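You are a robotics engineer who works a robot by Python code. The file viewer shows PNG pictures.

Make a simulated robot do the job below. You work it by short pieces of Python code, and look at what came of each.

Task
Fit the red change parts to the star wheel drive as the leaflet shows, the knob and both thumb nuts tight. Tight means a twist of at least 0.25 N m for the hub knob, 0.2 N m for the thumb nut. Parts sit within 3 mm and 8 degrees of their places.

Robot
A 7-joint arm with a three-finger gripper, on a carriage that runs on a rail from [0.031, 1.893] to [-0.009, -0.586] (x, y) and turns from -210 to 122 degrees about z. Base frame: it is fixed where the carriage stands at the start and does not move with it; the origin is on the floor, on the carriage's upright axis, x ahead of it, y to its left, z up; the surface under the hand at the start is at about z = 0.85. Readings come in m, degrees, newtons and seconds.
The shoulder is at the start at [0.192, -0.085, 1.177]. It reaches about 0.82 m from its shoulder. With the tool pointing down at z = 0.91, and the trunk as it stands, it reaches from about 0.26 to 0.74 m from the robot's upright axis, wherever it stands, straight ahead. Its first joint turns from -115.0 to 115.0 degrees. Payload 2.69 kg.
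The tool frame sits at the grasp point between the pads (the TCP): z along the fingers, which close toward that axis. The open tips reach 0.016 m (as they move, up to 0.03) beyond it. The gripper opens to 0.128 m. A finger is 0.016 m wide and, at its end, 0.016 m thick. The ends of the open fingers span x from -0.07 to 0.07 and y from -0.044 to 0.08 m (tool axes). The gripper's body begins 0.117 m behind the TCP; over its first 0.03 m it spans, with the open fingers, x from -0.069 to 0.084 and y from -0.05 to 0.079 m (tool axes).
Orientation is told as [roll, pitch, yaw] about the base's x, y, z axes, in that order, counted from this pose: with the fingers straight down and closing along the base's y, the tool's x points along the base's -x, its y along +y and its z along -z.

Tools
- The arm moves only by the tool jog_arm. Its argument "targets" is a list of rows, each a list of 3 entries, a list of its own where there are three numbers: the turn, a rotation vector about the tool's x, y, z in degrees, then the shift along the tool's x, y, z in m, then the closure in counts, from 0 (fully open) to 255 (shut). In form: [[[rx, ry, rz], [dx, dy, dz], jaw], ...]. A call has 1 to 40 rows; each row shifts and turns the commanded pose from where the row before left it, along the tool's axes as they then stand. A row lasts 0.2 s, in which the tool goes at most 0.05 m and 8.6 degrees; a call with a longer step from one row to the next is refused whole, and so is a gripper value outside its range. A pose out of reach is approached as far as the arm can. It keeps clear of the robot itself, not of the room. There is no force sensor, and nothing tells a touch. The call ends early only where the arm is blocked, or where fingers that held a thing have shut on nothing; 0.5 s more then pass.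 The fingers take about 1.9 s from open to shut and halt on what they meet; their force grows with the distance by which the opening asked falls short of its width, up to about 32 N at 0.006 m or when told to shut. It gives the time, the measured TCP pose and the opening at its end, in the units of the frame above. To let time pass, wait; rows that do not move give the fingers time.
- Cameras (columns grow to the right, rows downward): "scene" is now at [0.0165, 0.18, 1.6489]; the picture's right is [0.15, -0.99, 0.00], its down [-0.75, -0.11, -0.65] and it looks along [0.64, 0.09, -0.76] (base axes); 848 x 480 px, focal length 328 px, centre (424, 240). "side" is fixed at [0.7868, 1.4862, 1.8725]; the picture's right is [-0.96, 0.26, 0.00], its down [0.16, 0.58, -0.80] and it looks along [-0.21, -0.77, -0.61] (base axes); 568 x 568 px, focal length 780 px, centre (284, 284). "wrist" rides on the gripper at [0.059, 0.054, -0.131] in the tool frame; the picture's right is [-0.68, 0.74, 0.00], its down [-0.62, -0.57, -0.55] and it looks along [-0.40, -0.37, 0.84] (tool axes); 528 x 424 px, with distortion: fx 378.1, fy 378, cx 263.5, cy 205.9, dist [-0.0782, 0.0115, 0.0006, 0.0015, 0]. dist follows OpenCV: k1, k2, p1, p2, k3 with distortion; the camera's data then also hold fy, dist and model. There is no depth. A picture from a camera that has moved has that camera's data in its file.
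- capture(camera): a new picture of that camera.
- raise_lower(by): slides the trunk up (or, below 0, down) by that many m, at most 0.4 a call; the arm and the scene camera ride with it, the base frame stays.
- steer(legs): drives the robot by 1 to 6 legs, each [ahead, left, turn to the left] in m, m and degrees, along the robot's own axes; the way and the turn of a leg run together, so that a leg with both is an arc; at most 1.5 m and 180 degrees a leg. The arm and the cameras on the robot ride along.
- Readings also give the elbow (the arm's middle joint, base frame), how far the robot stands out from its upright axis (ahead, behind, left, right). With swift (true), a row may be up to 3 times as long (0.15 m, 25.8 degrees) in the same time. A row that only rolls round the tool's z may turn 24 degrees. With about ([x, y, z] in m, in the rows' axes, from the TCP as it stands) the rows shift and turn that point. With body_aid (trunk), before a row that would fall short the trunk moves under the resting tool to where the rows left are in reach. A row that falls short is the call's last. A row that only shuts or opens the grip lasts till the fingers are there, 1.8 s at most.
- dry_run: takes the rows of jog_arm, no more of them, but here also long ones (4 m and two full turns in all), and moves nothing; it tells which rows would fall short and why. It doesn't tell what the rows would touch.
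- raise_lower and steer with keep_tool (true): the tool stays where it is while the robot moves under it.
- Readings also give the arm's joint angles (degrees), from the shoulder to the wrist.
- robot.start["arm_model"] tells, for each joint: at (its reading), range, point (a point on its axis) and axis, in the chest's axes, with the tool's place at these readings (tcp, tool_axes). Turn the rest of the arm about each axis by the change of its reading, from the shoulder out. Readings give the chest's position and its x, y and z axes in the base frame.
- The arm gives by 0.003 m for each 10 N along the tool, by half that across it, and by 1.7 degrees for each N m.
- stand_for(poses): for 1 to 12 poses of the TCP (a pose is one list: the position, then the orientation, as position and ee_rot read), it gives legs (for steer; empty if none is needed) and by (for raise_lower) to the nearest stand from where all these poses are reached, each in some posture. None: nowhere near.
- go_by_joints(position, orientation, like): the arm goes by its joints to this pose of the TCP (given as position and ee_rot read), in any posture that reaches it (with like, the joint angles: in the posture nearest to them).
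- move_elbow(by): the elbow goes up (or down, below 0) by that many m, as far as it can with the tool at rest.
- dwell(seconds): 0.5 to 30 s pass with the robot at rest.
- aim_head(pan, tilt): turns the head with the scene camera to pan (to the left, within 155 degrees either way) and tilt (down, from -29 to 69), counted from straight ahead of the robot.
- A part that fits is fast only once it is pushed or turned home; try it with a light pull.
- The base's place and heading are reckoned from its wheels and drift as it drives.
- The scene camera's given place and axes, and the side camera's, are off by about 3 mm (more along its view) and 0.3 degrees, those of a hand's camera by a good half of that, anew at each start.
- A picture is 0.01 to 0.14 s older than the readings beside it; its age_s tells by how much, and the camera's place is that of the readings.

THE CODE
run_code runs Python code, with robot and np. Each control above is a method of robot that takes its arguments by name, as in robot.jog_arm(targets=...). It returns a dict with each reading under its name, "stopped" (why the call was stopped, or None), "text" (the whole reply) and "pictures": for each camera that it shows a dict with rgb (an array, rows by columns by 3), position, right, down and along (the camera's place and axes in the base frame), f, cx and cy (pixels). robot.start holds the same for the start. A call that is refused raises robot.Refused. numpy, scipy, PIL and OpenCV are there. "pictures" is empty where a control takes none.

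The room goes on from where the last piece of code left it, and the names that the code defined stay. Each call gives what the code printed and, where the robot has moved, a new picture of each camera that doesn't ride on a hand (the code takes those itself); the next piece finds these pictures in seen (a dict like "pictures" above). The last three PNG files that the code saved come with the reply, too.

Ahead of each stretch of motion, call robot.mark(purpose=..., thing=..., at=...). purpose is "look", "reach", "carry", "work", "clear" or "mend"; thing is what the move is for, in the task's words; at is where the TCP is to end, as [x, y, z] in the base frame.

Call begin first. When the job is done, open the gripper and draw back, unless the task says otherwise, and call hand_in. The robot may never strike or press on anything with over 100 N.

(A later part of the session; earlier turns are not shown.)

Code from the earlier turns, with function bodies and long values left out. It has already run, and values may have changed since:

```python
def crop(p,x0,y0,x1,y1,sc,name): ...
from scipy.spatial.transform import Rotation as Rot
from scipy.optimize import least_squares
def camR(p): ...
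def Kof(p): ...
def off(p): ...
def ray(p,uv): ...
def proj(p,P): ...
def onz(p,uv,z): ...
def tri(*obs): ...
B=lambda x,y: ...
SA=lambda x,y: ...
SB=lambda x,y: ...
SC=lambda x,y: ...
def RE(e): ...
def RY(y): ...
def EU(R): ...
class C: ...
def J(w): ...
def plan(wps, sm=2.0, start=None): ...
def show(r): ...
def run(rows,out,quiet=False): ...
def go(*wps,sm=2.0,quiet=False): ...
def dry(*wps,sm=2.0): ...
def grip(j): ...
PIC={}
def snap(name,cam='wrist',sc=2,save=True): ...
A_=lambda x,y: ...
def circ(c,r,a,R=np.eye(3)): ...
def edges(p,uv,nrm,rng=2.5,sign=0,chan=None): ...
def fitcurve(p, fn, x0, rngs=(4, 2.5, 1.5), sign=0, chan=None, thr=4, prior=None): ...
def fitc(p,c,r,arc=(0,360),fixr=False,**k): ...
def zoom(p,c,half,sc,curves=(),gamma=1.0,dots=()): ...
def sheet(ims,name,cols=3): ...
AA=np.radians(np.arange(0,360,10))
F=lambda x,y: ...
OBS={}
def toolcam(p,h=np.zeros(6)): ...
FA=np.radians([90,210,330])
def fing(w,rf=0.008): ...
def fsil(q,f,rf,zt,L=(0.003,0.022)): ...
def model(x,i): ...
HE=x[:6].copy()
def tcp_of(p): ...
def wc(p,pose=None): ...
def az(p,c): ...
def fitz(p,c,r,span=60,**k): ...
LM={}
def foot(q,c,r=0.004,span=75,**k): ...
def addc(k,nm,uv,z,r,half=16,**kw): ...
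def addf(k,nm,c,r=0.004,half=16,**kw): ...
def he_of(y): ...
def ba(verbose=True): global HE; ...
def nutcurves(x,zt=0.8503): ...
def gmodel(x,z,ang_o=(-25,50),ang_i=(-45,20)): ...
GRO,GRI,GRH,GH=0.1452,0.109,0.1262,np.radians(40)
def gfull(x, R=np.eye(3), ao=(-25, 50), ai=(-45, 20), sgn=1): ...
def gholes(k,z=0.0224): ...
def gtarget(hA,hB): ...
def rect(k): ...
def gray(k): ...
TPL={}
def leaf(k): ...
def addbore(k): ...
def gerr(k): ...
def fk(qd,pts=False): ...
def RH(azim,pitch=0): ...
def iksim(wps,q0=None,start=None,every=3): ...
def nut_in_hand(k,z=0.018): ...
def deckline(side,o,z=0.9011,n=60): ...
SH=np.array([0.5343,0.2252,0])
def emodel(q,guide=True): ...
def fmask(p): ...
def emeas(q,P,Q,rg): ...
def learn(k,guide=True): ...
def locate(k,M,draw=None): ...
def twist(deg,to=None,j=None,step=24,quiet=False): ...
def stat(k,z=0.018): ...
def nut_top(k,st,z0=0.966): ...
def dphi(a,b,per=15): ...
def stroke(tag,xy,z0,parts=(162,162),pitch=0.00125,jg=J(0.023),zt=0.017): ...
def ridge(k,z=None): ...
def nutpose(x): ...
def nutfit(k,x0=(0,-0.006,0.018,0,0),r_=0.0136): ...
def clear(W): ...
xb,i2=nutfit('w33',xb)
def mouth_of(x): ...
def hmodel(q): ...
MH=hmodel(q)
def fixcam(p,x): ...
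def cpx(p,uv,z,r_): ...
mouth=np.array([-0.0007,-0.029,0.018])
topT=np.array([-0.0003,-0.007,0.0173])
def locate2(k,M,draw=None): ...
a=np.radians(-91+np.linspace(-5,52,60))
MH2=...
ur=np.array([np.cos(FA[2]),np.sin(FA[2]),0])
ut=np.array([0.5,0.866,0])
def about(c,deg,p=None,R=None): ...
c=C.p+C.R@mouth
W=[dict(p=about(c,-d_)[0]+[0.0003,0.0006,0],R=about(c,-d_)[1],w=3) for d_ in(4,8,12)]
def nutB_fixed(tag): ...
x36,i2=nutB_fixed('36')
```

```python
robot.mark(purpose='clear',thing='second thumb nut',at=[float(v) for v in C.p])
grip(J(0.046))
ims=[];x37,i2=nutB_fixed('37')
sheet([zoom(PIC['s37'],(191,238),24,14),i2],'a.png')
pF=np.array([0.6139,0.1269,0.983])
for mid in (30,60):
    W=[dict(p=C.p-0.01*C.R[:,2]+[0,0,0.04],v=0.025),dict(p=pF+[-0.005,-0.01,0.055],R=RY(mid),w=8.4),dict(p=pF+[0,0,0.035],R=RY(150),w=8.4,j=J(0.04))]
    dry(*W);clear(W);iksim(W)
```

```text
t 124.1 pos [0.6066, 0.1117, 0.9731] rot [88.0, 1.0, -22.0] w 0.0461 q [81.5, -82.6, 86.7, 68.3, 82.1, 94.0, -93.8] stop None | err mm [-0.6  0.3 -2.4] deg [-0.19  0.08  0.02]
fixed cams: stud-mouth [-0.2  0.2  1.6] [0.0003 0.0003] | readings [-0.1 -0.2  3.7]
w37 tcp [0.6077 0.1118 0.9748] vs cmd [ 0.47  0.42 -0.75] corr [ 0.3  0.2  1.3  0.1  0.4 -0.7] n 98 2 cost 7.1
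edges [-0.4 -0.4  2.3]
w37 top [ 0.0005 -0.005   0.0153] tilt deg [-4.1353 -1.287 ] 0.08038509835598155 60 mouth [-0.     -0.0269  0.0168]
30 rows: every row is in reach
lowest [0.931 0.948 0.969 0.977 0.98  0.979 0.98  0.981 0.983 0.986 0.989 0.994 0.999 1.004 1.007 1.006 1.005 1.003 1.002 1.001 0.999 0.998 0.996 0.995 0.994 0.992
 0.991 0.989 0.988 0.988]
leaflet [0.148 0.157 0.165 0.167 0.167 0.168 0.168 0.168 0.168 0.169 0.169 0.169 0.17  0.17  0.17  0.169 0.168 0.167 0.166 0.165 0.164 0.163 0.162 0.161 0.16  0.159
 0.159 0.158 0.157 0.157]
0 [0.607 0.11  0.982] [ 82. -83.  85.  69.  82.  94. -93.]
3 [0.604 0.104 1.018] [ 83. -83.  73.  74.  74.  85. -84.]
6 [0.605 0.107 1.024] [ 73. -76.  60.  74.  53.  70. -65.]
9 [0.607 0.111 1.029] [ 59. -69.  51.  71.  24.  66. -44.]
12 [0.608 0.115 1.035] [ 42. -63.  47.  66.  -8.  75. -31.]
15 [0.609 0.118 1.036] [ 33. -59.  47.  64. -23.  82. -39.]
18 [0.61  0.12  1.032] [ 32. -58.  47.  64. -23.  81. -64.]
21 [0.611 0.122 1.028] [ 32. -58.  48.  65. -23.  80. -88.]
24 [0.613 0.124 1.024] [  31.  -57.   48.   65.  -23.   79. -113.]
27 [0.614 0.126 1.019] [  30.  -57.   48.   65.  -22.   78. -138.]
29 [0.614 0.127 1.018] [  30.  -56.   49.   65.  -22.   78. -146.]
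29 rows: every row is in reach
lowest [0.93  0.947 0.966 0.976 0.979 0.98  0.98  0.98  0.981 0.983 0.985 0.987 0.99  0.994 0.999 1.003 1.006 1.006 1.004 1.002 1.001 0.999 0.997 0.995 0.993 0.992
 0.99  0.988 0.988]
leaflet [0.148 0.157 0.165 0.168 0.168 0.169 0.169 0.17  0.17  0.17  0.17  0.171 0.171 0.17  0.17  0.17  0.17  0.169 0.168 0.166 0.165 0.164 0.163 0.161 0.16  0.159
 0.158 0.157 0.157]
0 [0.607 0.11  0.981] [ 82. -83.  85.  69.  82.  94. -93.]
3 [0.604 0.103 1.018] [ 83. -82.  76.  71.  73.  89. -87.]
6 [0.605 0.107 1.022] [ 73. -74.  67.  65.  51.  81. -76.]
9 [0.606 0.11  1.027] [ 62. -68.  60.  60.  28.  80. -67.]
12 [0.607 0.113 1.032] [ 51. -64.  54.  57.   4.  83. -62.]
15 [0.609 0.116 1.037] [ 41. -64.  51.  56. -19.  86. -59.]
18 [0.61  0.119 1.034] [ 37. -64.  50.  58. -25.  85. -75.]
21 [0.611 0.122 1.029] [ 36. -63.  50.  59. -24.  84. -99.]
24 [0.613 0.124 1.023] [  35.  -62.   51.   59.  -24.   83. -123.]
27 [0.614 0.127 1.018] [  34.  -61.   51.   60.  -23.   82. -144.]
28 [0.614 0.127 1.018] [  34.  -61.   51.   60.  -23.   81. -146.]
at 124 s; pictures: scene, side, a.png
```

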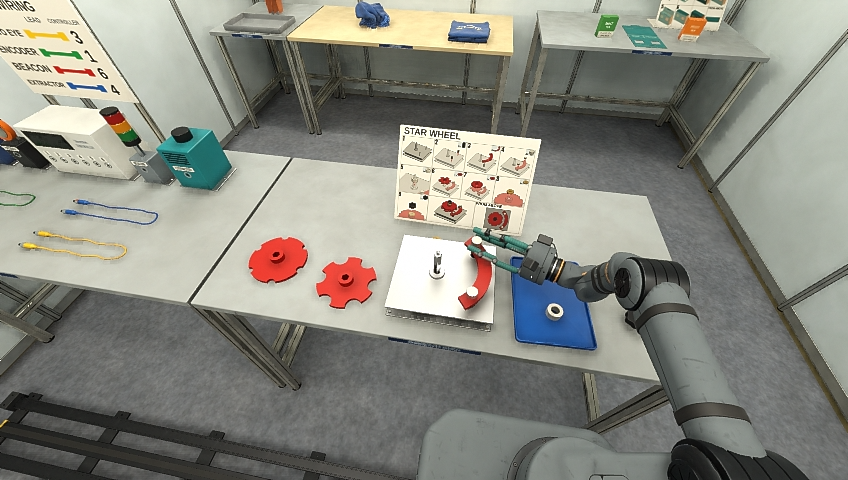

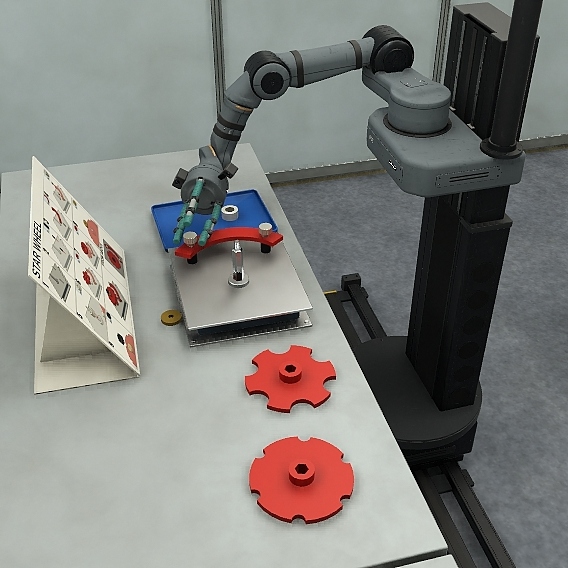

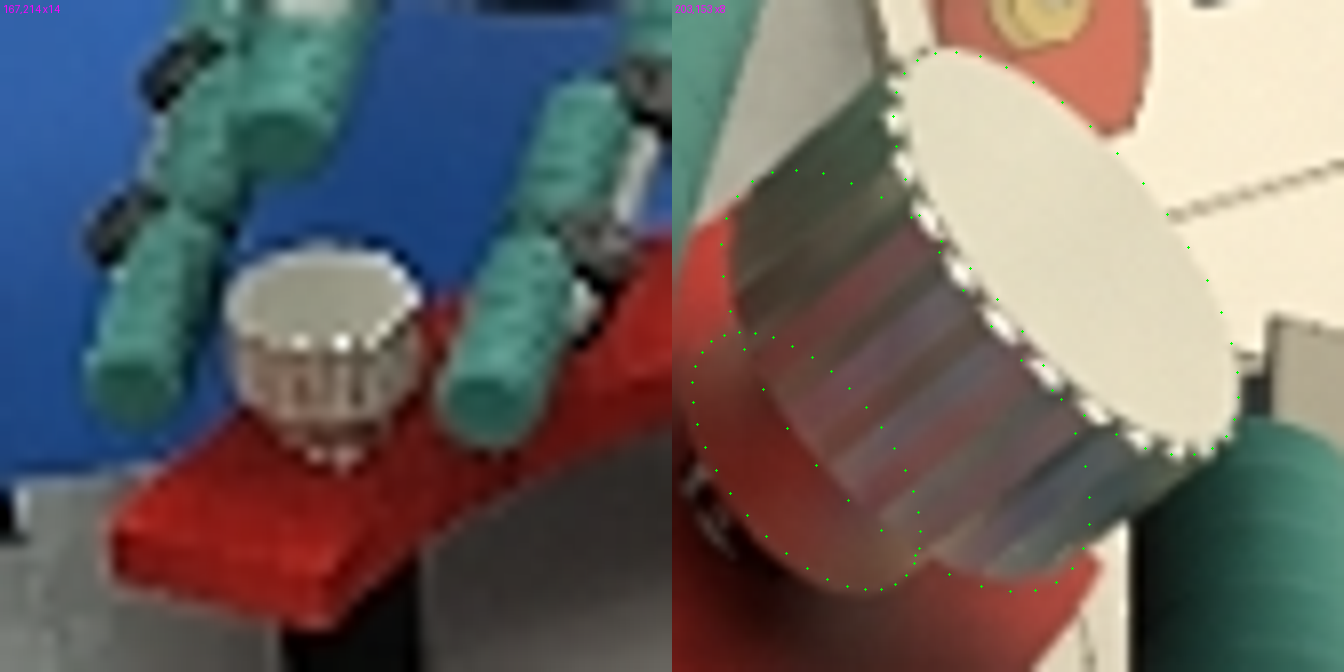

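```python
robot.mark(purpose='reach',thing='second thumb nut',at=[0.6139,0.1269,0.984])
W=[dict(p=C.p-0.01*C.R[:,2]+[0,0,0.04],v=0.025),dict(p=pF+[-0.005,-0.01,0.055],R=RY(60),w=8.4),dict(p=pF+[0,0,0.032],R=RY(160),w=8.4,j=J(0.042))]
r=go(*W);print(r['text'])
snap('w38',sc=2);q=wc('w38');o=fitc(q,[0.6139,0.1269,0.9678],0.0137);print(o,o[0]-q['tcp'],q['tcp']-C.p)
```

```text
t 130.4 pos [0.6139, 0.1276, 1.0113] rot [-0.1, -0.2, 160.3] w 0.0427 q [33.3, -60.0, 51.2, 61.4, -22.5, 79.8, -156.3] stop None | err mm [ 0.   0.7 -3.7] deg [0.16 0.15 0.3 ]
clock: 130.4
position: [0.6139, 0.1276, 1.0113]
ee_rot: [-0.1, -0.2, 160.3]
gripper_width: 0.0427
joint angles: [33.3, -60.0, 51.2, 61.4, -22.5, 79.8, -156.3]
elbow: [0.411, 0.0263, 1.3516]
joints allow a turn about the tool's z of: [340.0, -10.0]
trunk travel left (down, up): [-0.814, 0.176]
robot x, y, heading: [-0.0007, 0.0006, 0.1]
stands out: [0.679, 0.219, 2.105, 0.798]
chest position: [-0.0001, 0.0001, 1.1968]
chest axes: [[1.0, 0.0, 0.0], [0.0, 1.0, 0.0], [0.0, 0.0, 1.0]]
head pan, tilt: [8.4, 49.6]
(array([0.6129, 0.1269, 0.9678]), np.float64(0.013660882938401711), array([264.6746, 150.7292]), np.float64(0.28), 72) [-0.0013 -0.0003 -0.0444] [ 0.0003  0.0003 -0.0028]
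at 130 s; pictures: scene, side, w38.png
```

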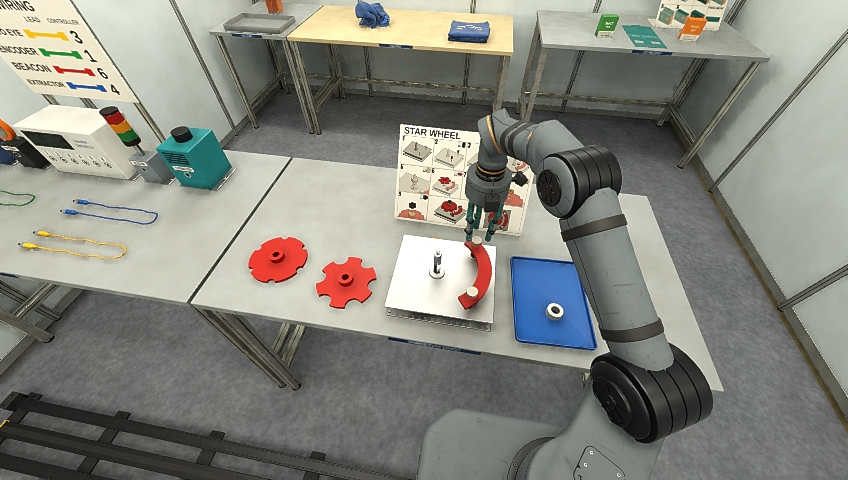

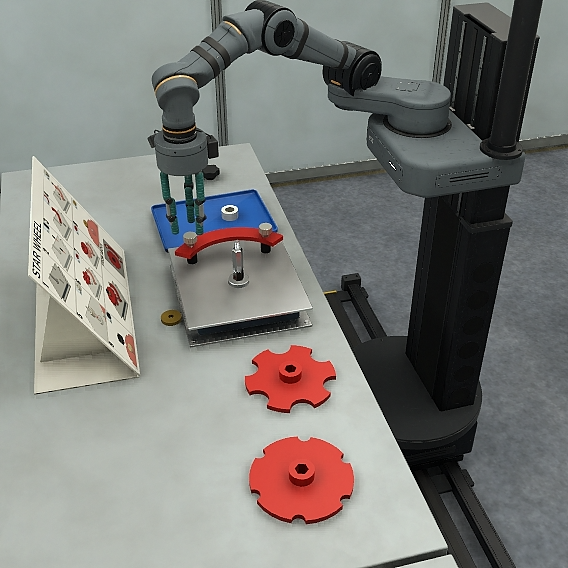

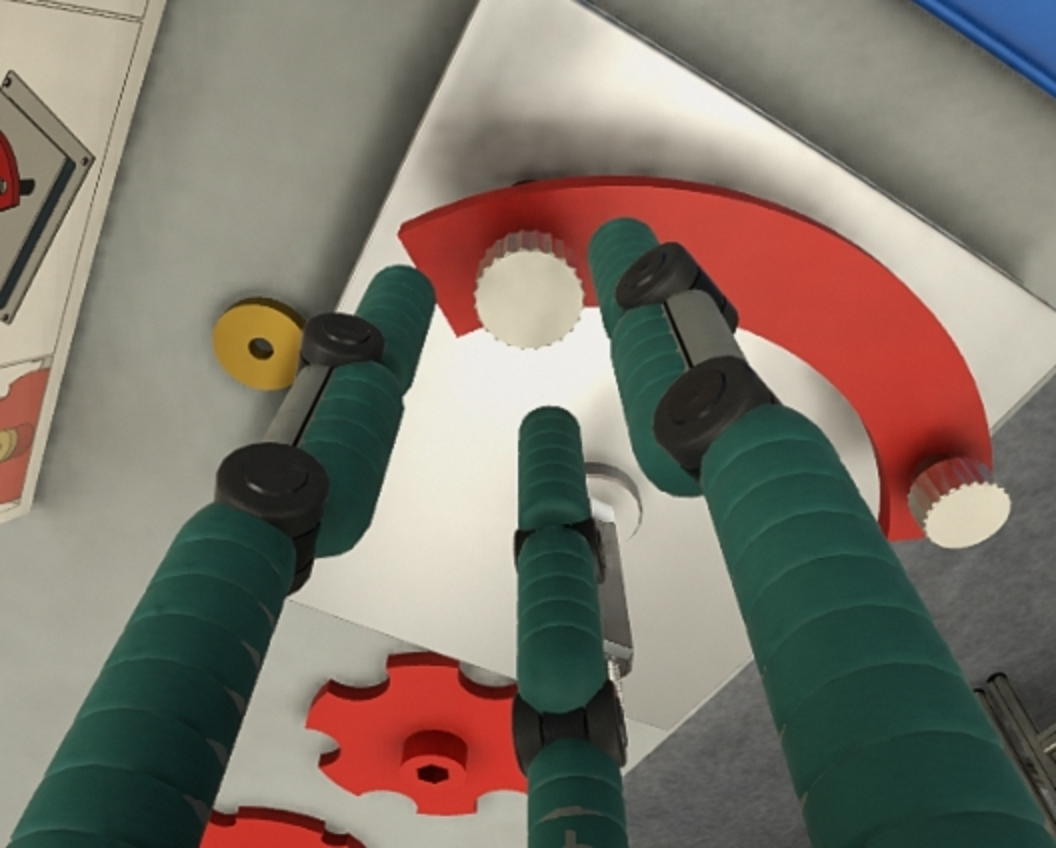

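```python
C.p=C.p+[0,0,-0.0022]
r=go(dict(p=[0.6134,0.1268,0.984],R=RY(166),v=0.014))
snap('f0o',save=False);MF=learn('f0o');q=wc('f0o');o=fitc(q,[0.6139,0.1269,0.9678],0.0137);print(o[0],o[0]-q['tcp']);nut_top('f0o','studF')
robot.mark(purpose='work',thing='second thumb nut',at=[0.6136,0.1268,0.978])
tight,tot=stroke('f',(0.6136,0.1268),0.9835);print(tight,tot)
if not tight:
    grip(J(0.038));twist(-tot,[0.6136,0.1268,0.9825]);snap('f1o',save=False);locate('f1o',MF);nut_top('f1o','studF')
sheet([zoom(PIC[k],(262,170),45,5) for k in('f0o','fg','f0','f1','f1o') if k in PIC],'a.png',3)
```

```text
t 131.8 pos [0.6134, 0.1267, 0.9839] rot [-0.1, 0.3, 166.2] w 0.0427 q [36.4, -63.8, 54.7, 61.0, -21.3, 75.5, -159.9] stop None | err mm [-0.  -0.1 -0.1] deg [ 0.03 -0.32  0.2 ]
[0.6132 0.1266 0.9678] [-0.0003 -0.0006 -0.0159]
f0o nut top z, lateral (array([ 0.9673, -0.0008]), np.float64(0.36806113702452514), 44)
   fg z 0.9837 fkz 0.9834 xy [-0.6  0.1] lag 0.16 j7 -160.1 w 0.0268 ridge (24, 1383, np.float64(-2.3)) None
   f0 z 0.9842 fkz 0.9835 xy [-0.   0.2] lag -0.11 j7 0.6 w 0.0268 ridge (25, 2172, np.float64(-2.5)) None
   f1 z 0.983 fkz 0.9827 xy [-0.3  0.8] lag -0.01 j7 159.5 w 0.0267 ridge (25, 1178, np.float64(-3.4)) None
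False 324
t 137.3 pos [0.6133, 0.1269, 0.9827] rot [0.0, 0.1, -158.0] w 0.0376 q [48.7, -77.2, 65.6, 37.7, -27.1, 91.3, 159.5] stop None | err mm [-0.3  0.1  0.8] deg [ 0.04 -0.09  0.  ]
t 140.6 pos [0.6144, 0.1273, 0.9811] rot [-0.3, -0.2, 166.3] w 0.0376 q [35.3, -62.2, 54.5, 62.4, -20.4, 74.4, -160.2] stop None | err mm [ 0.8  0.5 -1.4] deg [0.34 0.12 0.3 ]
f1o tcp [0.6135 0.1273 0.9807] vs cmd [-0.09  0.55 -1.85] corr [-0.4 -0.1 -1.5  0.7 -1.   0.7] res 0.11 151
f1o nut top z, lateral (array([ 0.9663, -0.0008]), np.float64(0.24038764411544616), 48)
at 141 s; pictures: scene, side, a.png
```

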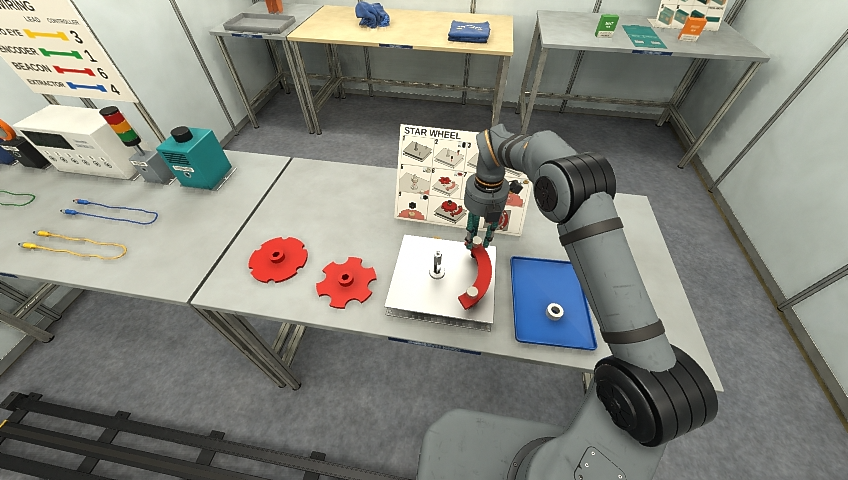

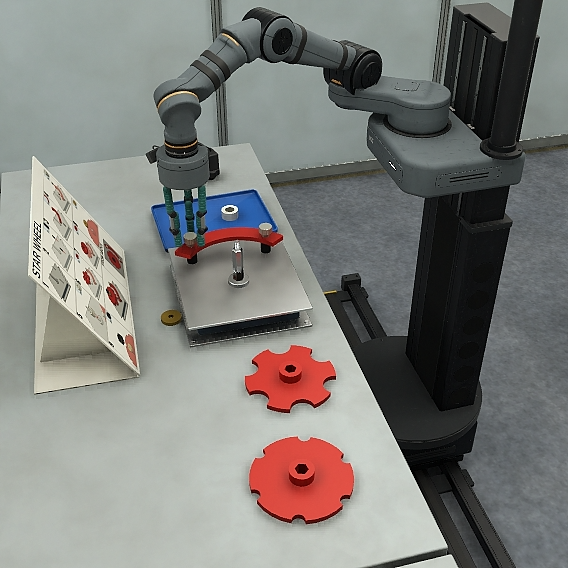

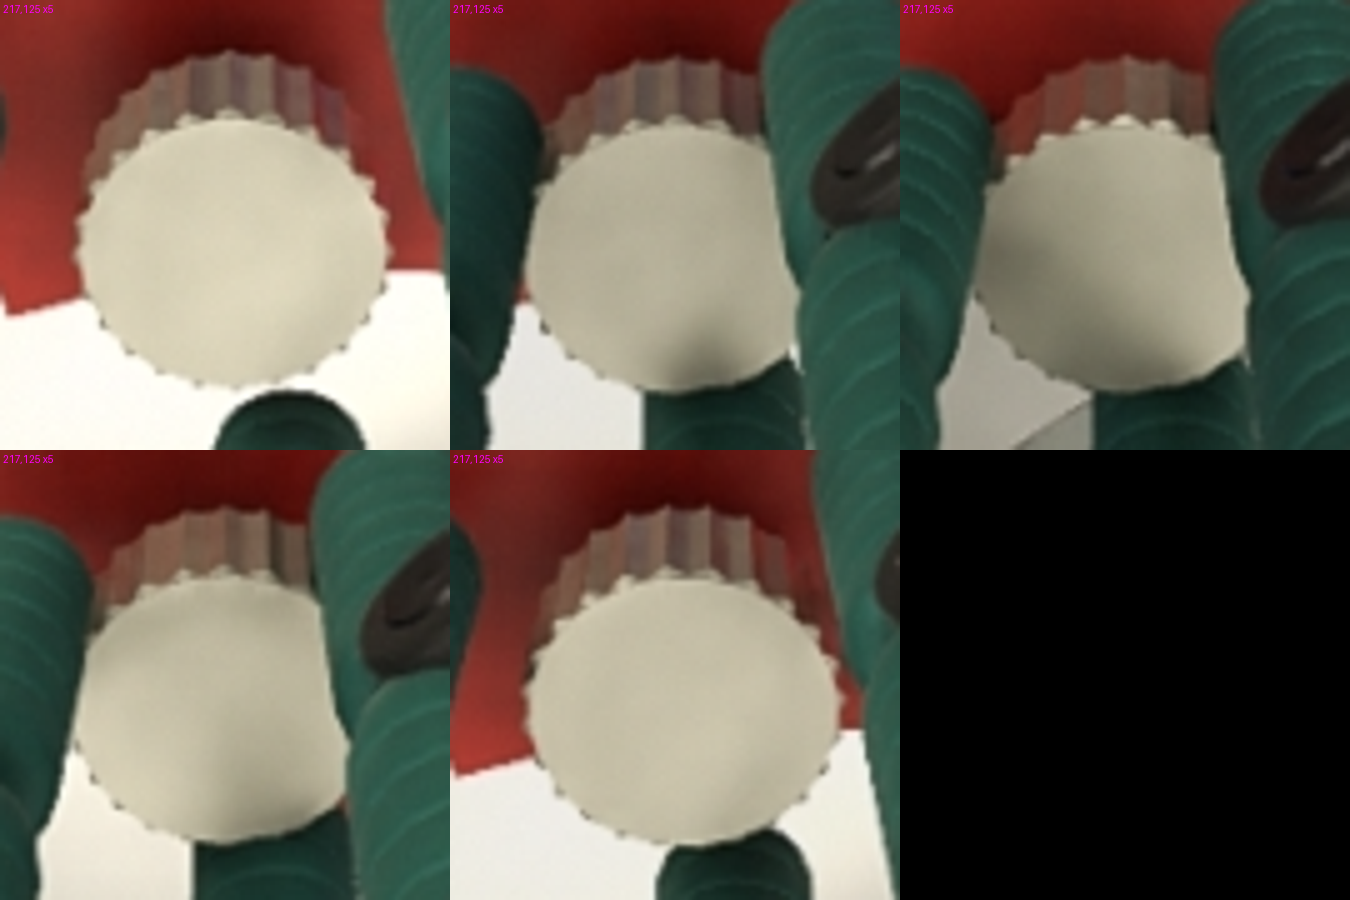

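```python
for tag,z,parts in(('g',0.982,(324,)),('h',0.981,(324,)),('i',0.980,(162,162))):
    tight,tot=stroke(tag,(0.6136,0.1268),z,parts=parts);print(tight,tot)
    if tight: break
    run([[[0,0,0],[0,0,0],int(J(0.038))]],[(C.p,C.R,0)],quiet=True);twist(-tot,[0.6136,0.1268,z-0.001],quiet=True);snap(tag+'o',save=False);locate(tag+'o',MF);nut_top(tag+'o','studF')
if not tight:
    tight,tot=stroke('j',(0.6136,0.1268),0.979,parts=(112,67,52,52,37));print(tight,tot)
sheet([zoom(PIC[k],(262,170),45,5) for k in ['jg']+['j%d'%i for i in range(5)] if k in PIC] or [zoom(PIC[tag+'0'],(262,170),45,5)],'a.png',3)
```

```text
gg z 0.9816 fkz 0.9812 xy [-0.2  0.7] lag 0.1 j7 -159.9 w 0.0265 ridge (24, 1386, np.float64(6.6)) None
   g0 z 0.9804 fkz 0.9792 xy [-0.6 -0.7] lag -0.25 j7 159.6 w 0.0265 ridge (25, 1475, np.float64(6.2)) None
False 324
go tcp [0.6143 0.1263 0.9791] vs cmd [ 0.72 -0.45 -1.91] corr [ 0.2 -0.3 -1.1  0.9 -0.9 -6.7] res 0.11 152
go nut top z, lateral (array([ 0.9652, -0.0006]), np.float64(0.24106097396718784), 49)
   hg z 0.9791 fkz 0.9794 xy [-0.6  0.8] lag 0.13 j7 -160.1 w 0.0266 ridge (24, 1443, np.float64(4.5)) None
   h0 z 0.9787 fkz 0.9776 xy [-0.9  0.2] lag 0.03 j7 159.5 w 0.0266 ridge (25, 1387, np.float64(3.8)) None
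False 324
ho tcp [0.6146 0.1264 0.9767] vs cmd [ 0.97 -0.37 -3.29] corr [ 0.6  0.2 -1.7  2.3 -0.9 -2. ] res 0.01 153
ho nut top z, lateral (array([ 0.964 , -0.0007]), np.float64(0.1828272554596799), 49)
   ig z 0.9778 fkz 0.9779 xy [-0.1 -0. ] lag 0.22 j7 -160.0 w 0.0269 ridge (24, 1268, np.float64(0.2)) None
   i0 z 0.9772 fkz 0.9757 xy [-0.1 -0.4] lag 0.14 j7 1.0 w 0.0269 ridge (25, 2219, np.float64(-1.5)) None
True 162
at 160 s; pictures: scene, side, a.png
```

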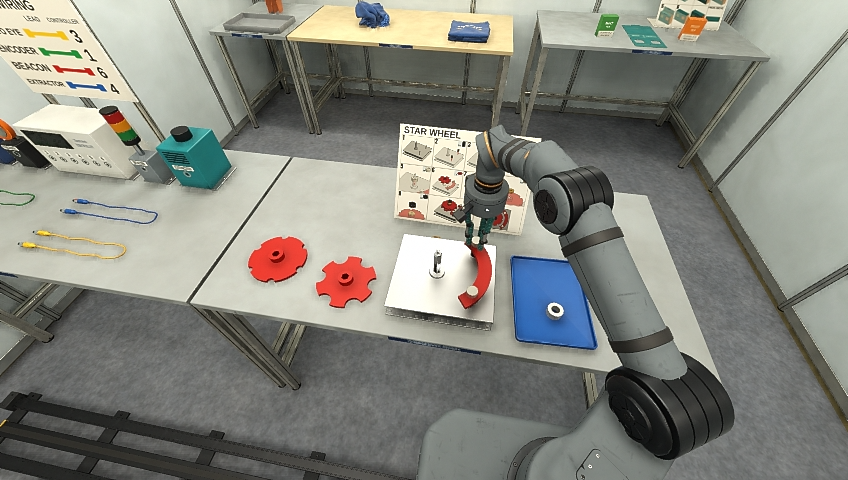

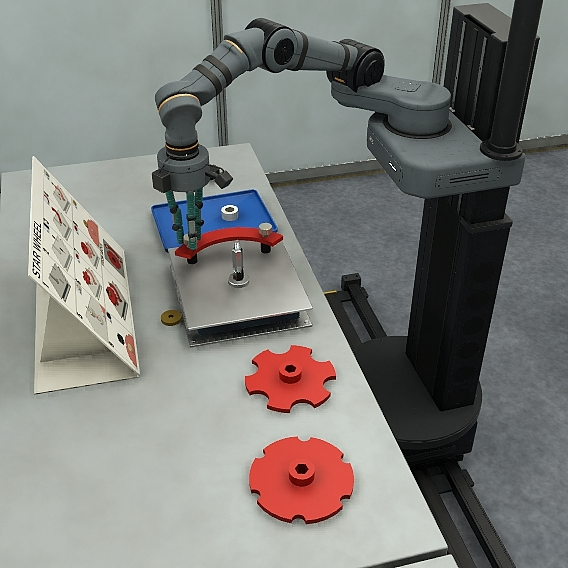

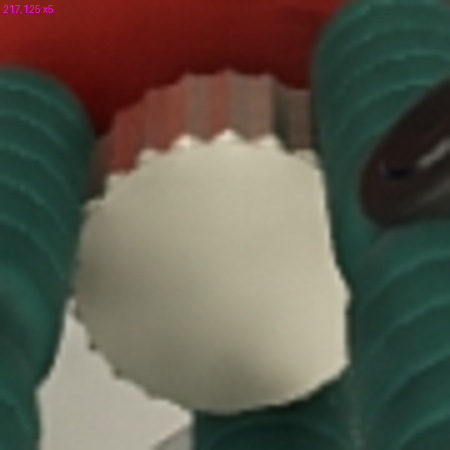

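```python
ph=ridge('i0')[2];seated=False
for i,dg in enumerate((52,52,52)):
    twist(dg,[0.6136,0.1268,0.978],quiet=True);lag=stat('k%d'%i);p2=ridge('k%d'%i)[2]
    if lag>0.5 or abs(dphi(p2,ph))>1.5: seated=True;break
    ph=p2
print(seated)
```

```text
k0 z 0.9761 fkz 0.9767 xy [-0.5  0.4] lag -0.17 j7 52.6 w 0.0262 ridge (24, 1547, np.float64(-1.8)) None
   k1 z 0.9762 fkz 0.977 xy [-0.5 -0.2] lag -0.12 j7 103.5 w 0.0262 ridge (25, 1385, np.float64(-1.3)) None
   k2 z 0.9767 fkz 0.9771 xy [-0.6  0.2] lag 0.08 j7 153.8 w 0.0262 ridge (25, 1033, np.float64(-2.0)) None
False
at 163 s; pictures: scene, side
```

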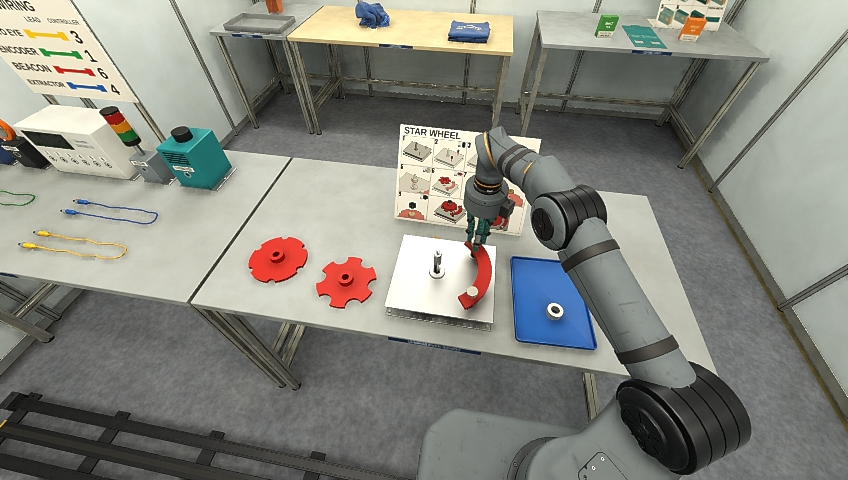

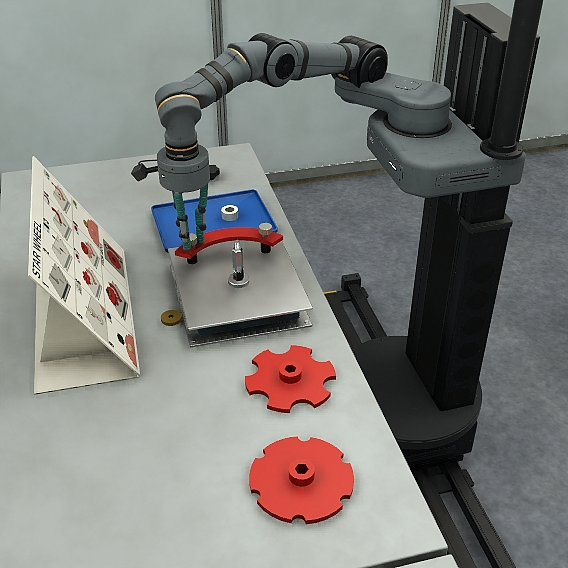

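```python
grip(J(0.038));twist(-264,[0.6136,0.1268,0.9785])
tight,tot=stroke('j',(0.6136,0.1268),0.9785,parts=(142,52,37));print(tight,tot);show(C.r)
```

```text
t 163.4 pos [0.6142, 0.1268, 0.9756] rot [0.0, 0.1, -152.0] w 0.0377 q [48.0, -76.5, 66.3, 38.3, -26.6, 90.0, 153.9] stop None | err mm [ 0.6  0.  -2.4] deg [ 0.05 -0.09 -0.  ]
t 166.1 pos [0.6138, 0.1265, 0.9759] rot [-0.2, -0.4, 112.5] w 0.0377 q [37.1, -64.2, 55.8, 61.1, -20.3, 74.1, -106.2] stop None | err mm [ 0.2 -0.3 -2.6] deg [ 0.45 -0.03  0.5 ]
   jg z 0.9755 fkz 0.9746 xy [-0.2  0.2] lag 0.18 j7 -105.6 w 0.0264 ridge (24, 1791, np.float64(-7.4)) None
   j0 z 0.9753 fkz 0.9743 xy [-0.3 -0.5] lag 0.47 j7 35.0 w 0.0264 ridge (24, 1869, np.float64(4.2)) None
True 142
t 169.1 pos [0.6133, 0.1265, 0.9756] rot [0.0, -0.1, -29.5] w 0.0264 q [42.8, -71.0, 60.1, 51.9, -23.0, 80.2, 35.0] stop None | err mm [-0.3 -0.3 -1.9] deg [-0.05 -0.09  0.5 ]
at 169 s; pictures: scene, side
```

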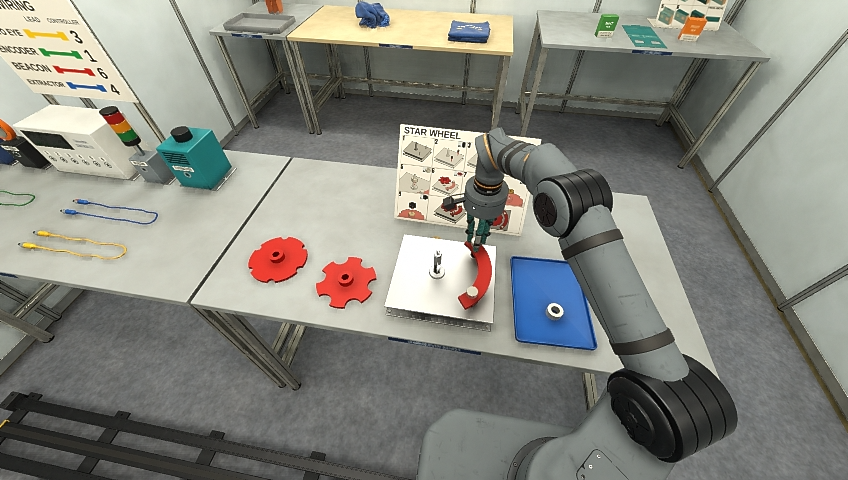

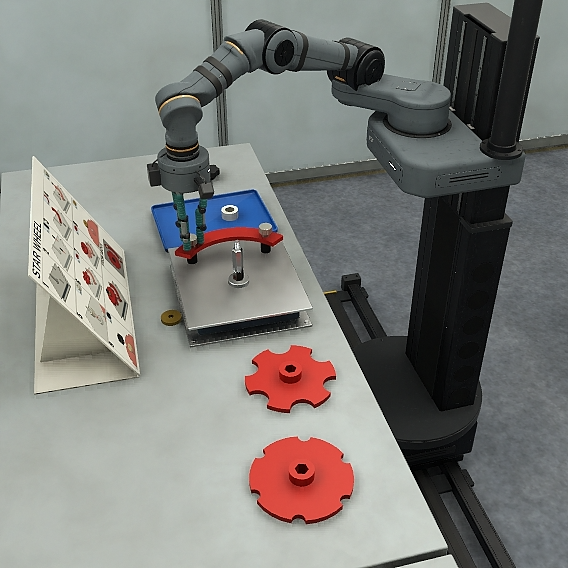

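```python
grip(255);stat('lg')
twist(22,[0.6136,0.1268,0.977],step=11,quiet=True);stat('l0');show(C.r)
print(dphi(ridge('l0')[2],ridge('lg')[2]))
# shaft's hexagon from pictures already taken
def hexv(c,af,ph,z): return circ([c[0],c[1],z],af/np.sqrt(3),np.radians(ph+np.arange(6)*60))
def hexe(c,af,ph,z,n=6):
    V=hexv(c,af,ph,z);return np.concatenate([V[i]+(V[(i+1)%6]-V[i])*np.linspace(0,1,n,endpoint=False)[:,None] for i in range(6)])
ims=[]
for k in('w18','w19','w25','w33'):
    q=wc(k)
    for z in(0.907,0.985): ims.append(zoom(q,proj(q,SH+[0,0,z])[0],30,6,[hexe(SH,0.019,29,z),circ(SH+[0,0,0.907],0.022,AA)]))
sheet(ims,'a.png',4)
```

```text
t 169.7 pos [0.6133, 0.1266, 0.9756] rot [0.0, -0.2, -30.0] w 0.0264 q [42.9, -71.1, 60.1, 52.0, -23.0, 80.2, 35.3] stop None | err mm [-0.3 -0.2 -1.9] deg [-0.1  -0.17 -0.  ]
   lg z 0.975 fkz 0.9739 xy [ 0.1 -0.4] lag 0.06 j7 35.3 w 0.0264 ridge (25, 1962, np.float64(4.1)) None
   l0 z 0.9756 fkz 0.9746 xy [-0.3  0.2] lag 0.71 j7 55.5 w 0.0264 ridge (24, 1545, np.float64(-6.3)) None
t 170.5 pos [0.6135, 0.1266, 0.9758] rot [-0.1, 0.3, -51.3] w 0.0264 q [44.0, -72.0, 61.6, 48.7, -23.4, 82.6, 55.5] stop None | err mm [-0.1 -0.2 -1.2] deg [0.17 0.26 0.7 ]
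4.600000000000001
at 170 s; pictures: scene, side, a.png
```

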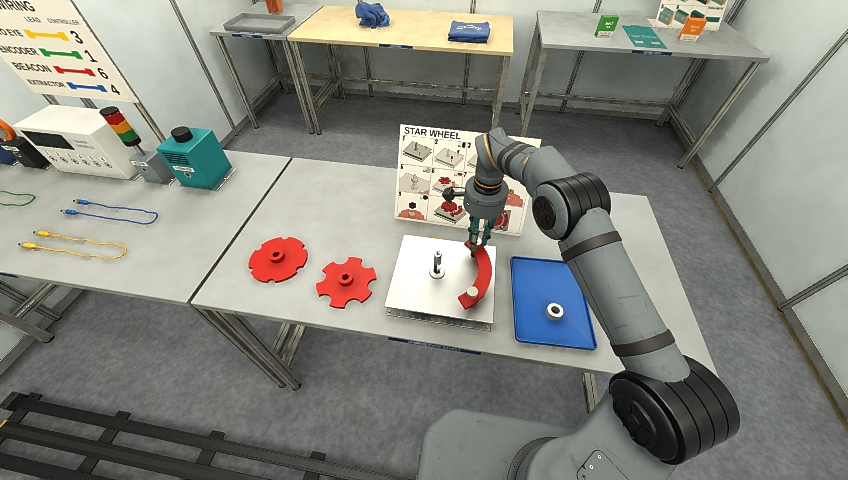

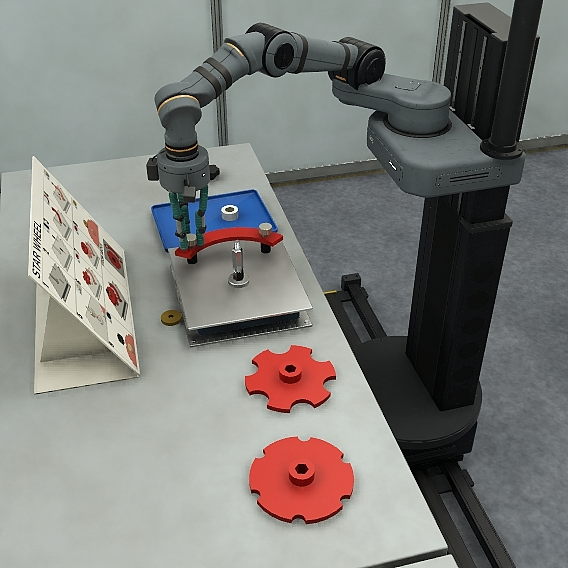

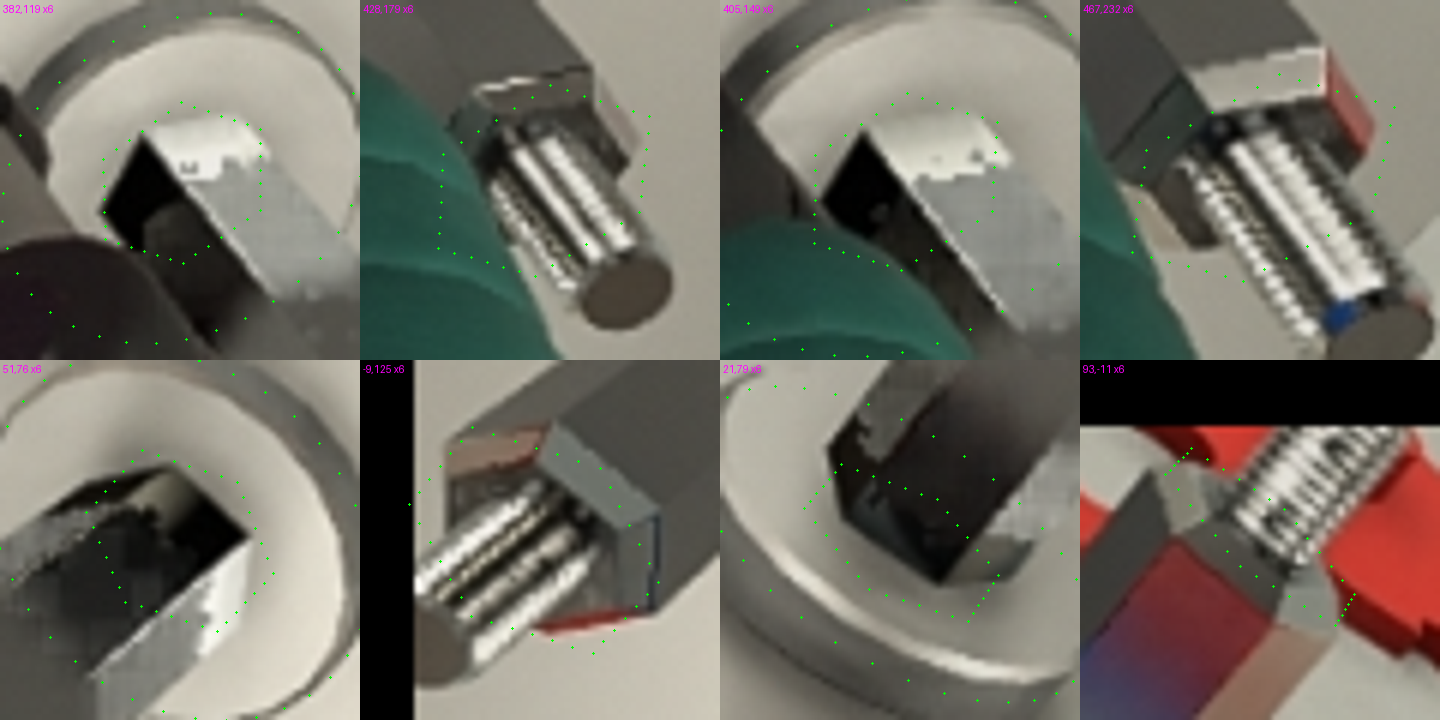

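```python
HO=[]
def ho(k,org,offs,lv,pts_):
    for p_ in pts_: HO.append((k,lv,np.array(org)+(np.array(p_)-offs)/6))
ho('w25',(-9,125),(360,360),1,[(446,441),(550,421),(659,511),(657,608)]);ho('w25',(-9,125),(360,360),2,[(447,474),(533,460),(616,527),(616,601)])
ho('w19',(467,232),(1080,0),1,[(1187,74),(1325,47),(1376,128)]);ho('w19',(467,232),(1080,0),2,[(1212,114),(1322,92),(1365,155)])
ho('w33',(93,-11),(1080,360),1,[(1148,474),(1176,535),(1274,622),(1338,634)]);ho('w33',(93,-11),(1080,360),2,[(1203,520),(1280,588)])
ho('w25',(51,76),(0,360),0,[(168,467),(250,537)]);ho('w19',(405,149),(720,0),0,[(862,131),(820,202)]);ho('w18',(382,119),(0,0),0,[(141,134),(99,210),(239,116)]);ho('w33',(21,79),(720,360),0,[(829,452),(841,515),(943,586),(1010,577)])
def f(x):
    o=[]
    for k,lv,uv in HO:
        d=proj(wc(k),hexv(x[:2],[x[3],x[3],x[4]][lv],x[2],x[5+lv]))-uv;o.append(d[np.argmin((d**2).sum(1))])
    return np.concatenate(o)
res=least_squares(f,[SH[0],SH[1],0,0.017,0.013,0.908,0.98,0.984],x_scale=[1e-3,1e-3,1]+[1e-3]*5);HX=res.x;print(HX,np.sqrt((res.fun**2).mean()))
robot.mark(purpose='clear',thing='second thumb nut',at=[0.6136,0.1268,1.02])
grip(J(0.045))
robot.mark(purpose='reach',thing='collar',at=[0.4824,-0.0982,0.887])
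C.p=C.p+[0,0,-0.0015]
W=[dict(p=[C.p[0],C.p[1],1.02],v=0.03),dict(p=[0.495,-0.08,0.995],R=RY(20),j=J(0.056),v=0.045),dict(p=[0.4824,-0.0982,0.94],R=RY(30))]
dry(*W);r=go(*W)
snap('w40',sc=2);ims=[];q=wc('w40');c=addc('w40','collar2',proj(q,LM['collar2'])[0],0.8745,0.0115,half=45,rngs=(5,2,1));ba(False);print(LM['collar2'],wc('w40')['tcp']-C.p)
```

```text
[ 0.534   0.2249 -0.0396  0.0186  0.0145  0.9111  0.9823  0.9848] 0.7774085219433394
t 171.8 pos [0.6128, 0.1279, 0.9739] rot [0.0, 0.3, -51.9] w 0.0451 q [44.1, -72.2, 61.7, 48.7, -23.4, 82.4, 56.2] stop None | err mm [-0.8  1.1 -3.1] deg [0.24 0.18 0.1 ]
15 rows: every row is in reach
t 175.3 pos [0.4837, -0.0987, 0.9371] rot [0.1, 0.0, 30.1] w 0.0545 q [88.3, -96.2, 48.1, 88.4, -13.2, 50.7, -35.8] stop None | err mm [ 1.3 -0.5 -2.9] deg [0.09 0.05 0.1 ]
w40 collar2 [ 0.4838 -0.0982  0.8745] 22.81 [263.9926 135.283 ] 0.12 72
HE [ 0.6514  1.6184 -0.068   0.6815  0.5014 -1.9204] rms 0.5161189526761766 worst [(('w1', 'footF'), np.float64(1.4)), (('w2', 'footF'), np.float64(1.3)), (('w11', 'L9'), np.float64(1.2))]
[ 0.4824 -0.0983  0.876 ] [ 0.0011 -0.0011 -0.0026]
at 175 s; pictures: scene, side, w40.png
```

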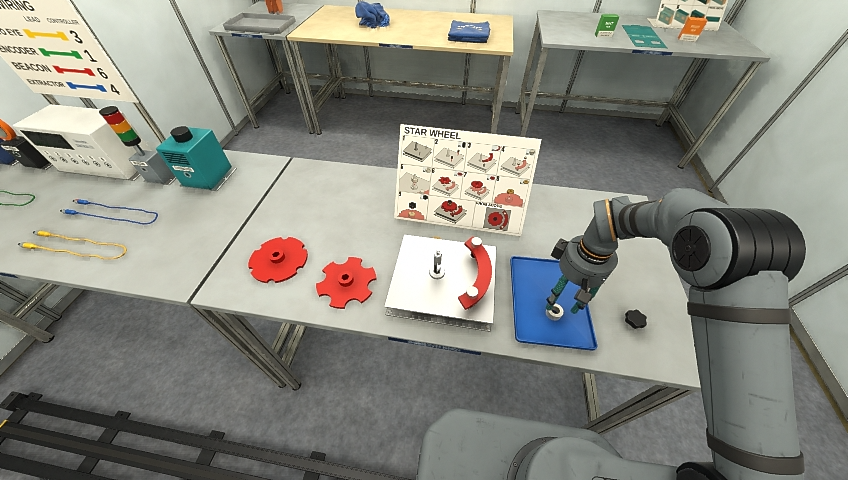

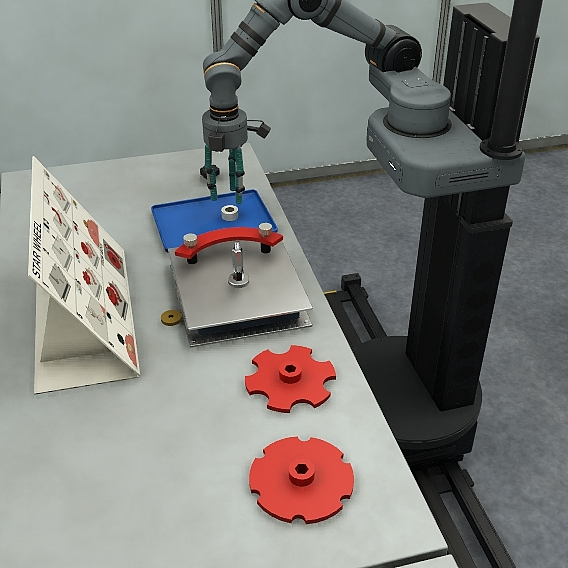

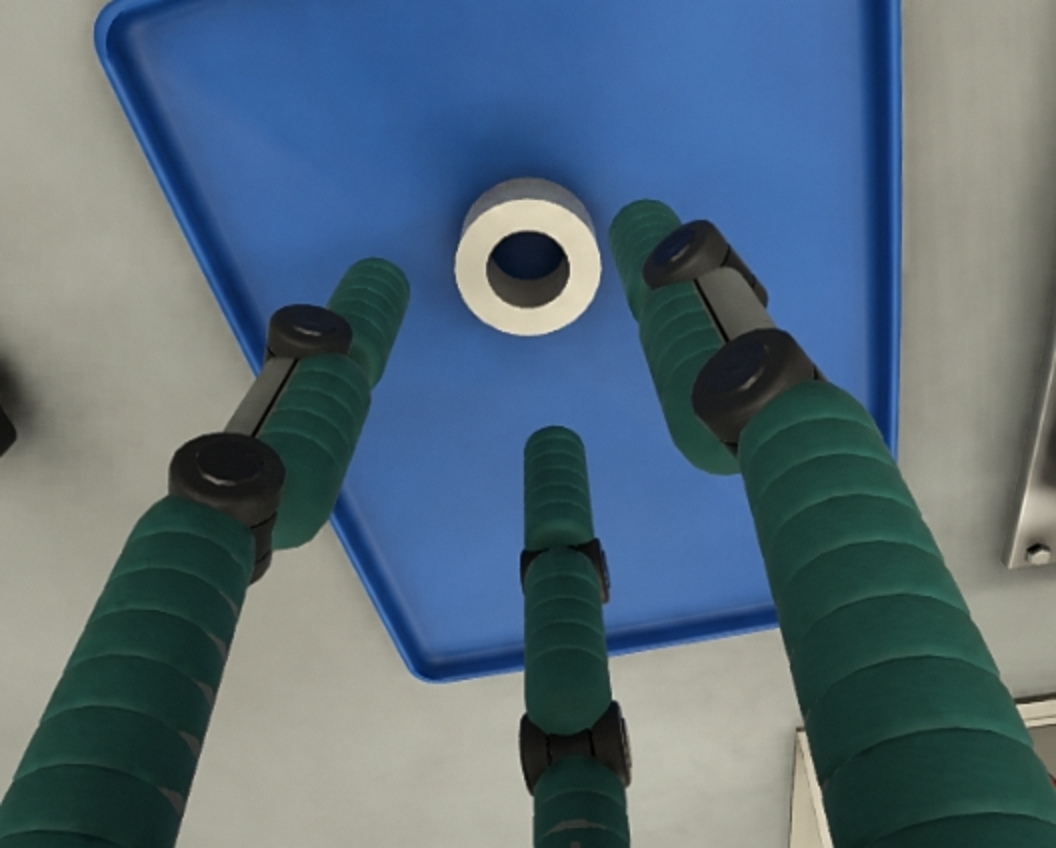

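```python
C.p=C.p+[0.0005,-0.0005,-0.0022]
r=go(dict(p=[0.4824,-0.0983,0.915],v=0.02),dict(p=[0.4824,-0.0983,0.890],v=0.018))
snap('w41',save=False);q=wc('w41');c=addc('w41','collar2',proj(q,LM['collar2'])[0],0.876,0.0115,half=45,rngs=(5,2,1));print(c-q['tcp']);zh=q['tcp'][2]-0.876
grip(255)
SH=np.array([0.5341,0.2249,0])
robot.mark(purpose='carry',thing='collar',at=[SH[0],SH[1],0.931+zh])
W=[dict(p=C.p+[0,0,0.06]),dict(p=[0.50,0.02,1.07],v=0.045),dict(p=[SH[0]-0.002,SH[1]-0.01,1.08],v=0.045),dict(p=[SH[0],SH[1],1.05],v=0.02)]
dry(*W);r=go(*W)
snap('w42',sc=2.5)
def ring_in_hand(k,z,r_,**kw):
    o=fitc(toolcam(PIC[k],HE),[0,-0.0004,z],r_,**kw);print(k,'in hand',o);return o
o=ring_in_hand('w42',zh,0.0114);held=o[0]+[0,0,0.02];uref=o[2]
q=wc('w42');ims=[];c=addf('w42','flange',SH+[0,0,0.9011],0.022,half=45,span=60);OBS.pop(('w42','flange'));print(c-q['tcp']-q['R']@held,SH-q['tcp']-q['R']@held);sheet(ims,'a.png')
```

```text
t 176.7 pos [0.4821, -0.0989, 0.8899] rot [0.1, 0.0, 30.0] w 0.0545 q [88.7, -96.7, 54.6, 88.3, -11.0, 43.2, -33.4] stop None | err mm [-0.3 -0.6 -0.1] deg [ 0.09  0.05 -0.  ]
w41 collar2 [ 0.4816 -0.0974  0.876 ] 22.49 [263.2645 178.3691] 0.11 72
[-0.0007  0.0006 -0.0138]
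t 177.8 pos [0.4821, -0.0988, 0.8898] rot [0.1, 0.0, 30.0] w 0.0383 q [88.7, -96.7, 54.6, 88.3, -11.0, 43.1, -33.4] stop None | err mm [-0.3 -0.5 -0.2] deg [ 0.09  0.05 -0.  ]
14 rows: every row is in reach
t 181.1 pos [0.5318, 0.2257, 1.0496] rot [0.1, 0.0, 30.0] w 0.0383 q [37.0, -79.7, 48.8, 57.1, -25.7, 88.0, -13.3] stop None | err mm [-2.3  0.8 -0.4] deg [ 0.09  0.05 -0.  ]
w42 in hand (array([0.0007, 0.0006, 0.0138]), np.float64(0.011337613934114291), array([262.2698, 178.2281]), np.float64(0.11), 69)
w42 flange [0.5357 0.2255 0.9011] [263.2732  95.32  ] 0.68 54
[ 0.0037 -0.0006 -0.1149] [ 0.0022 -0.0013 -1.016 ]
at 181 s; pictures: scene, side, w42.png, a.png
```

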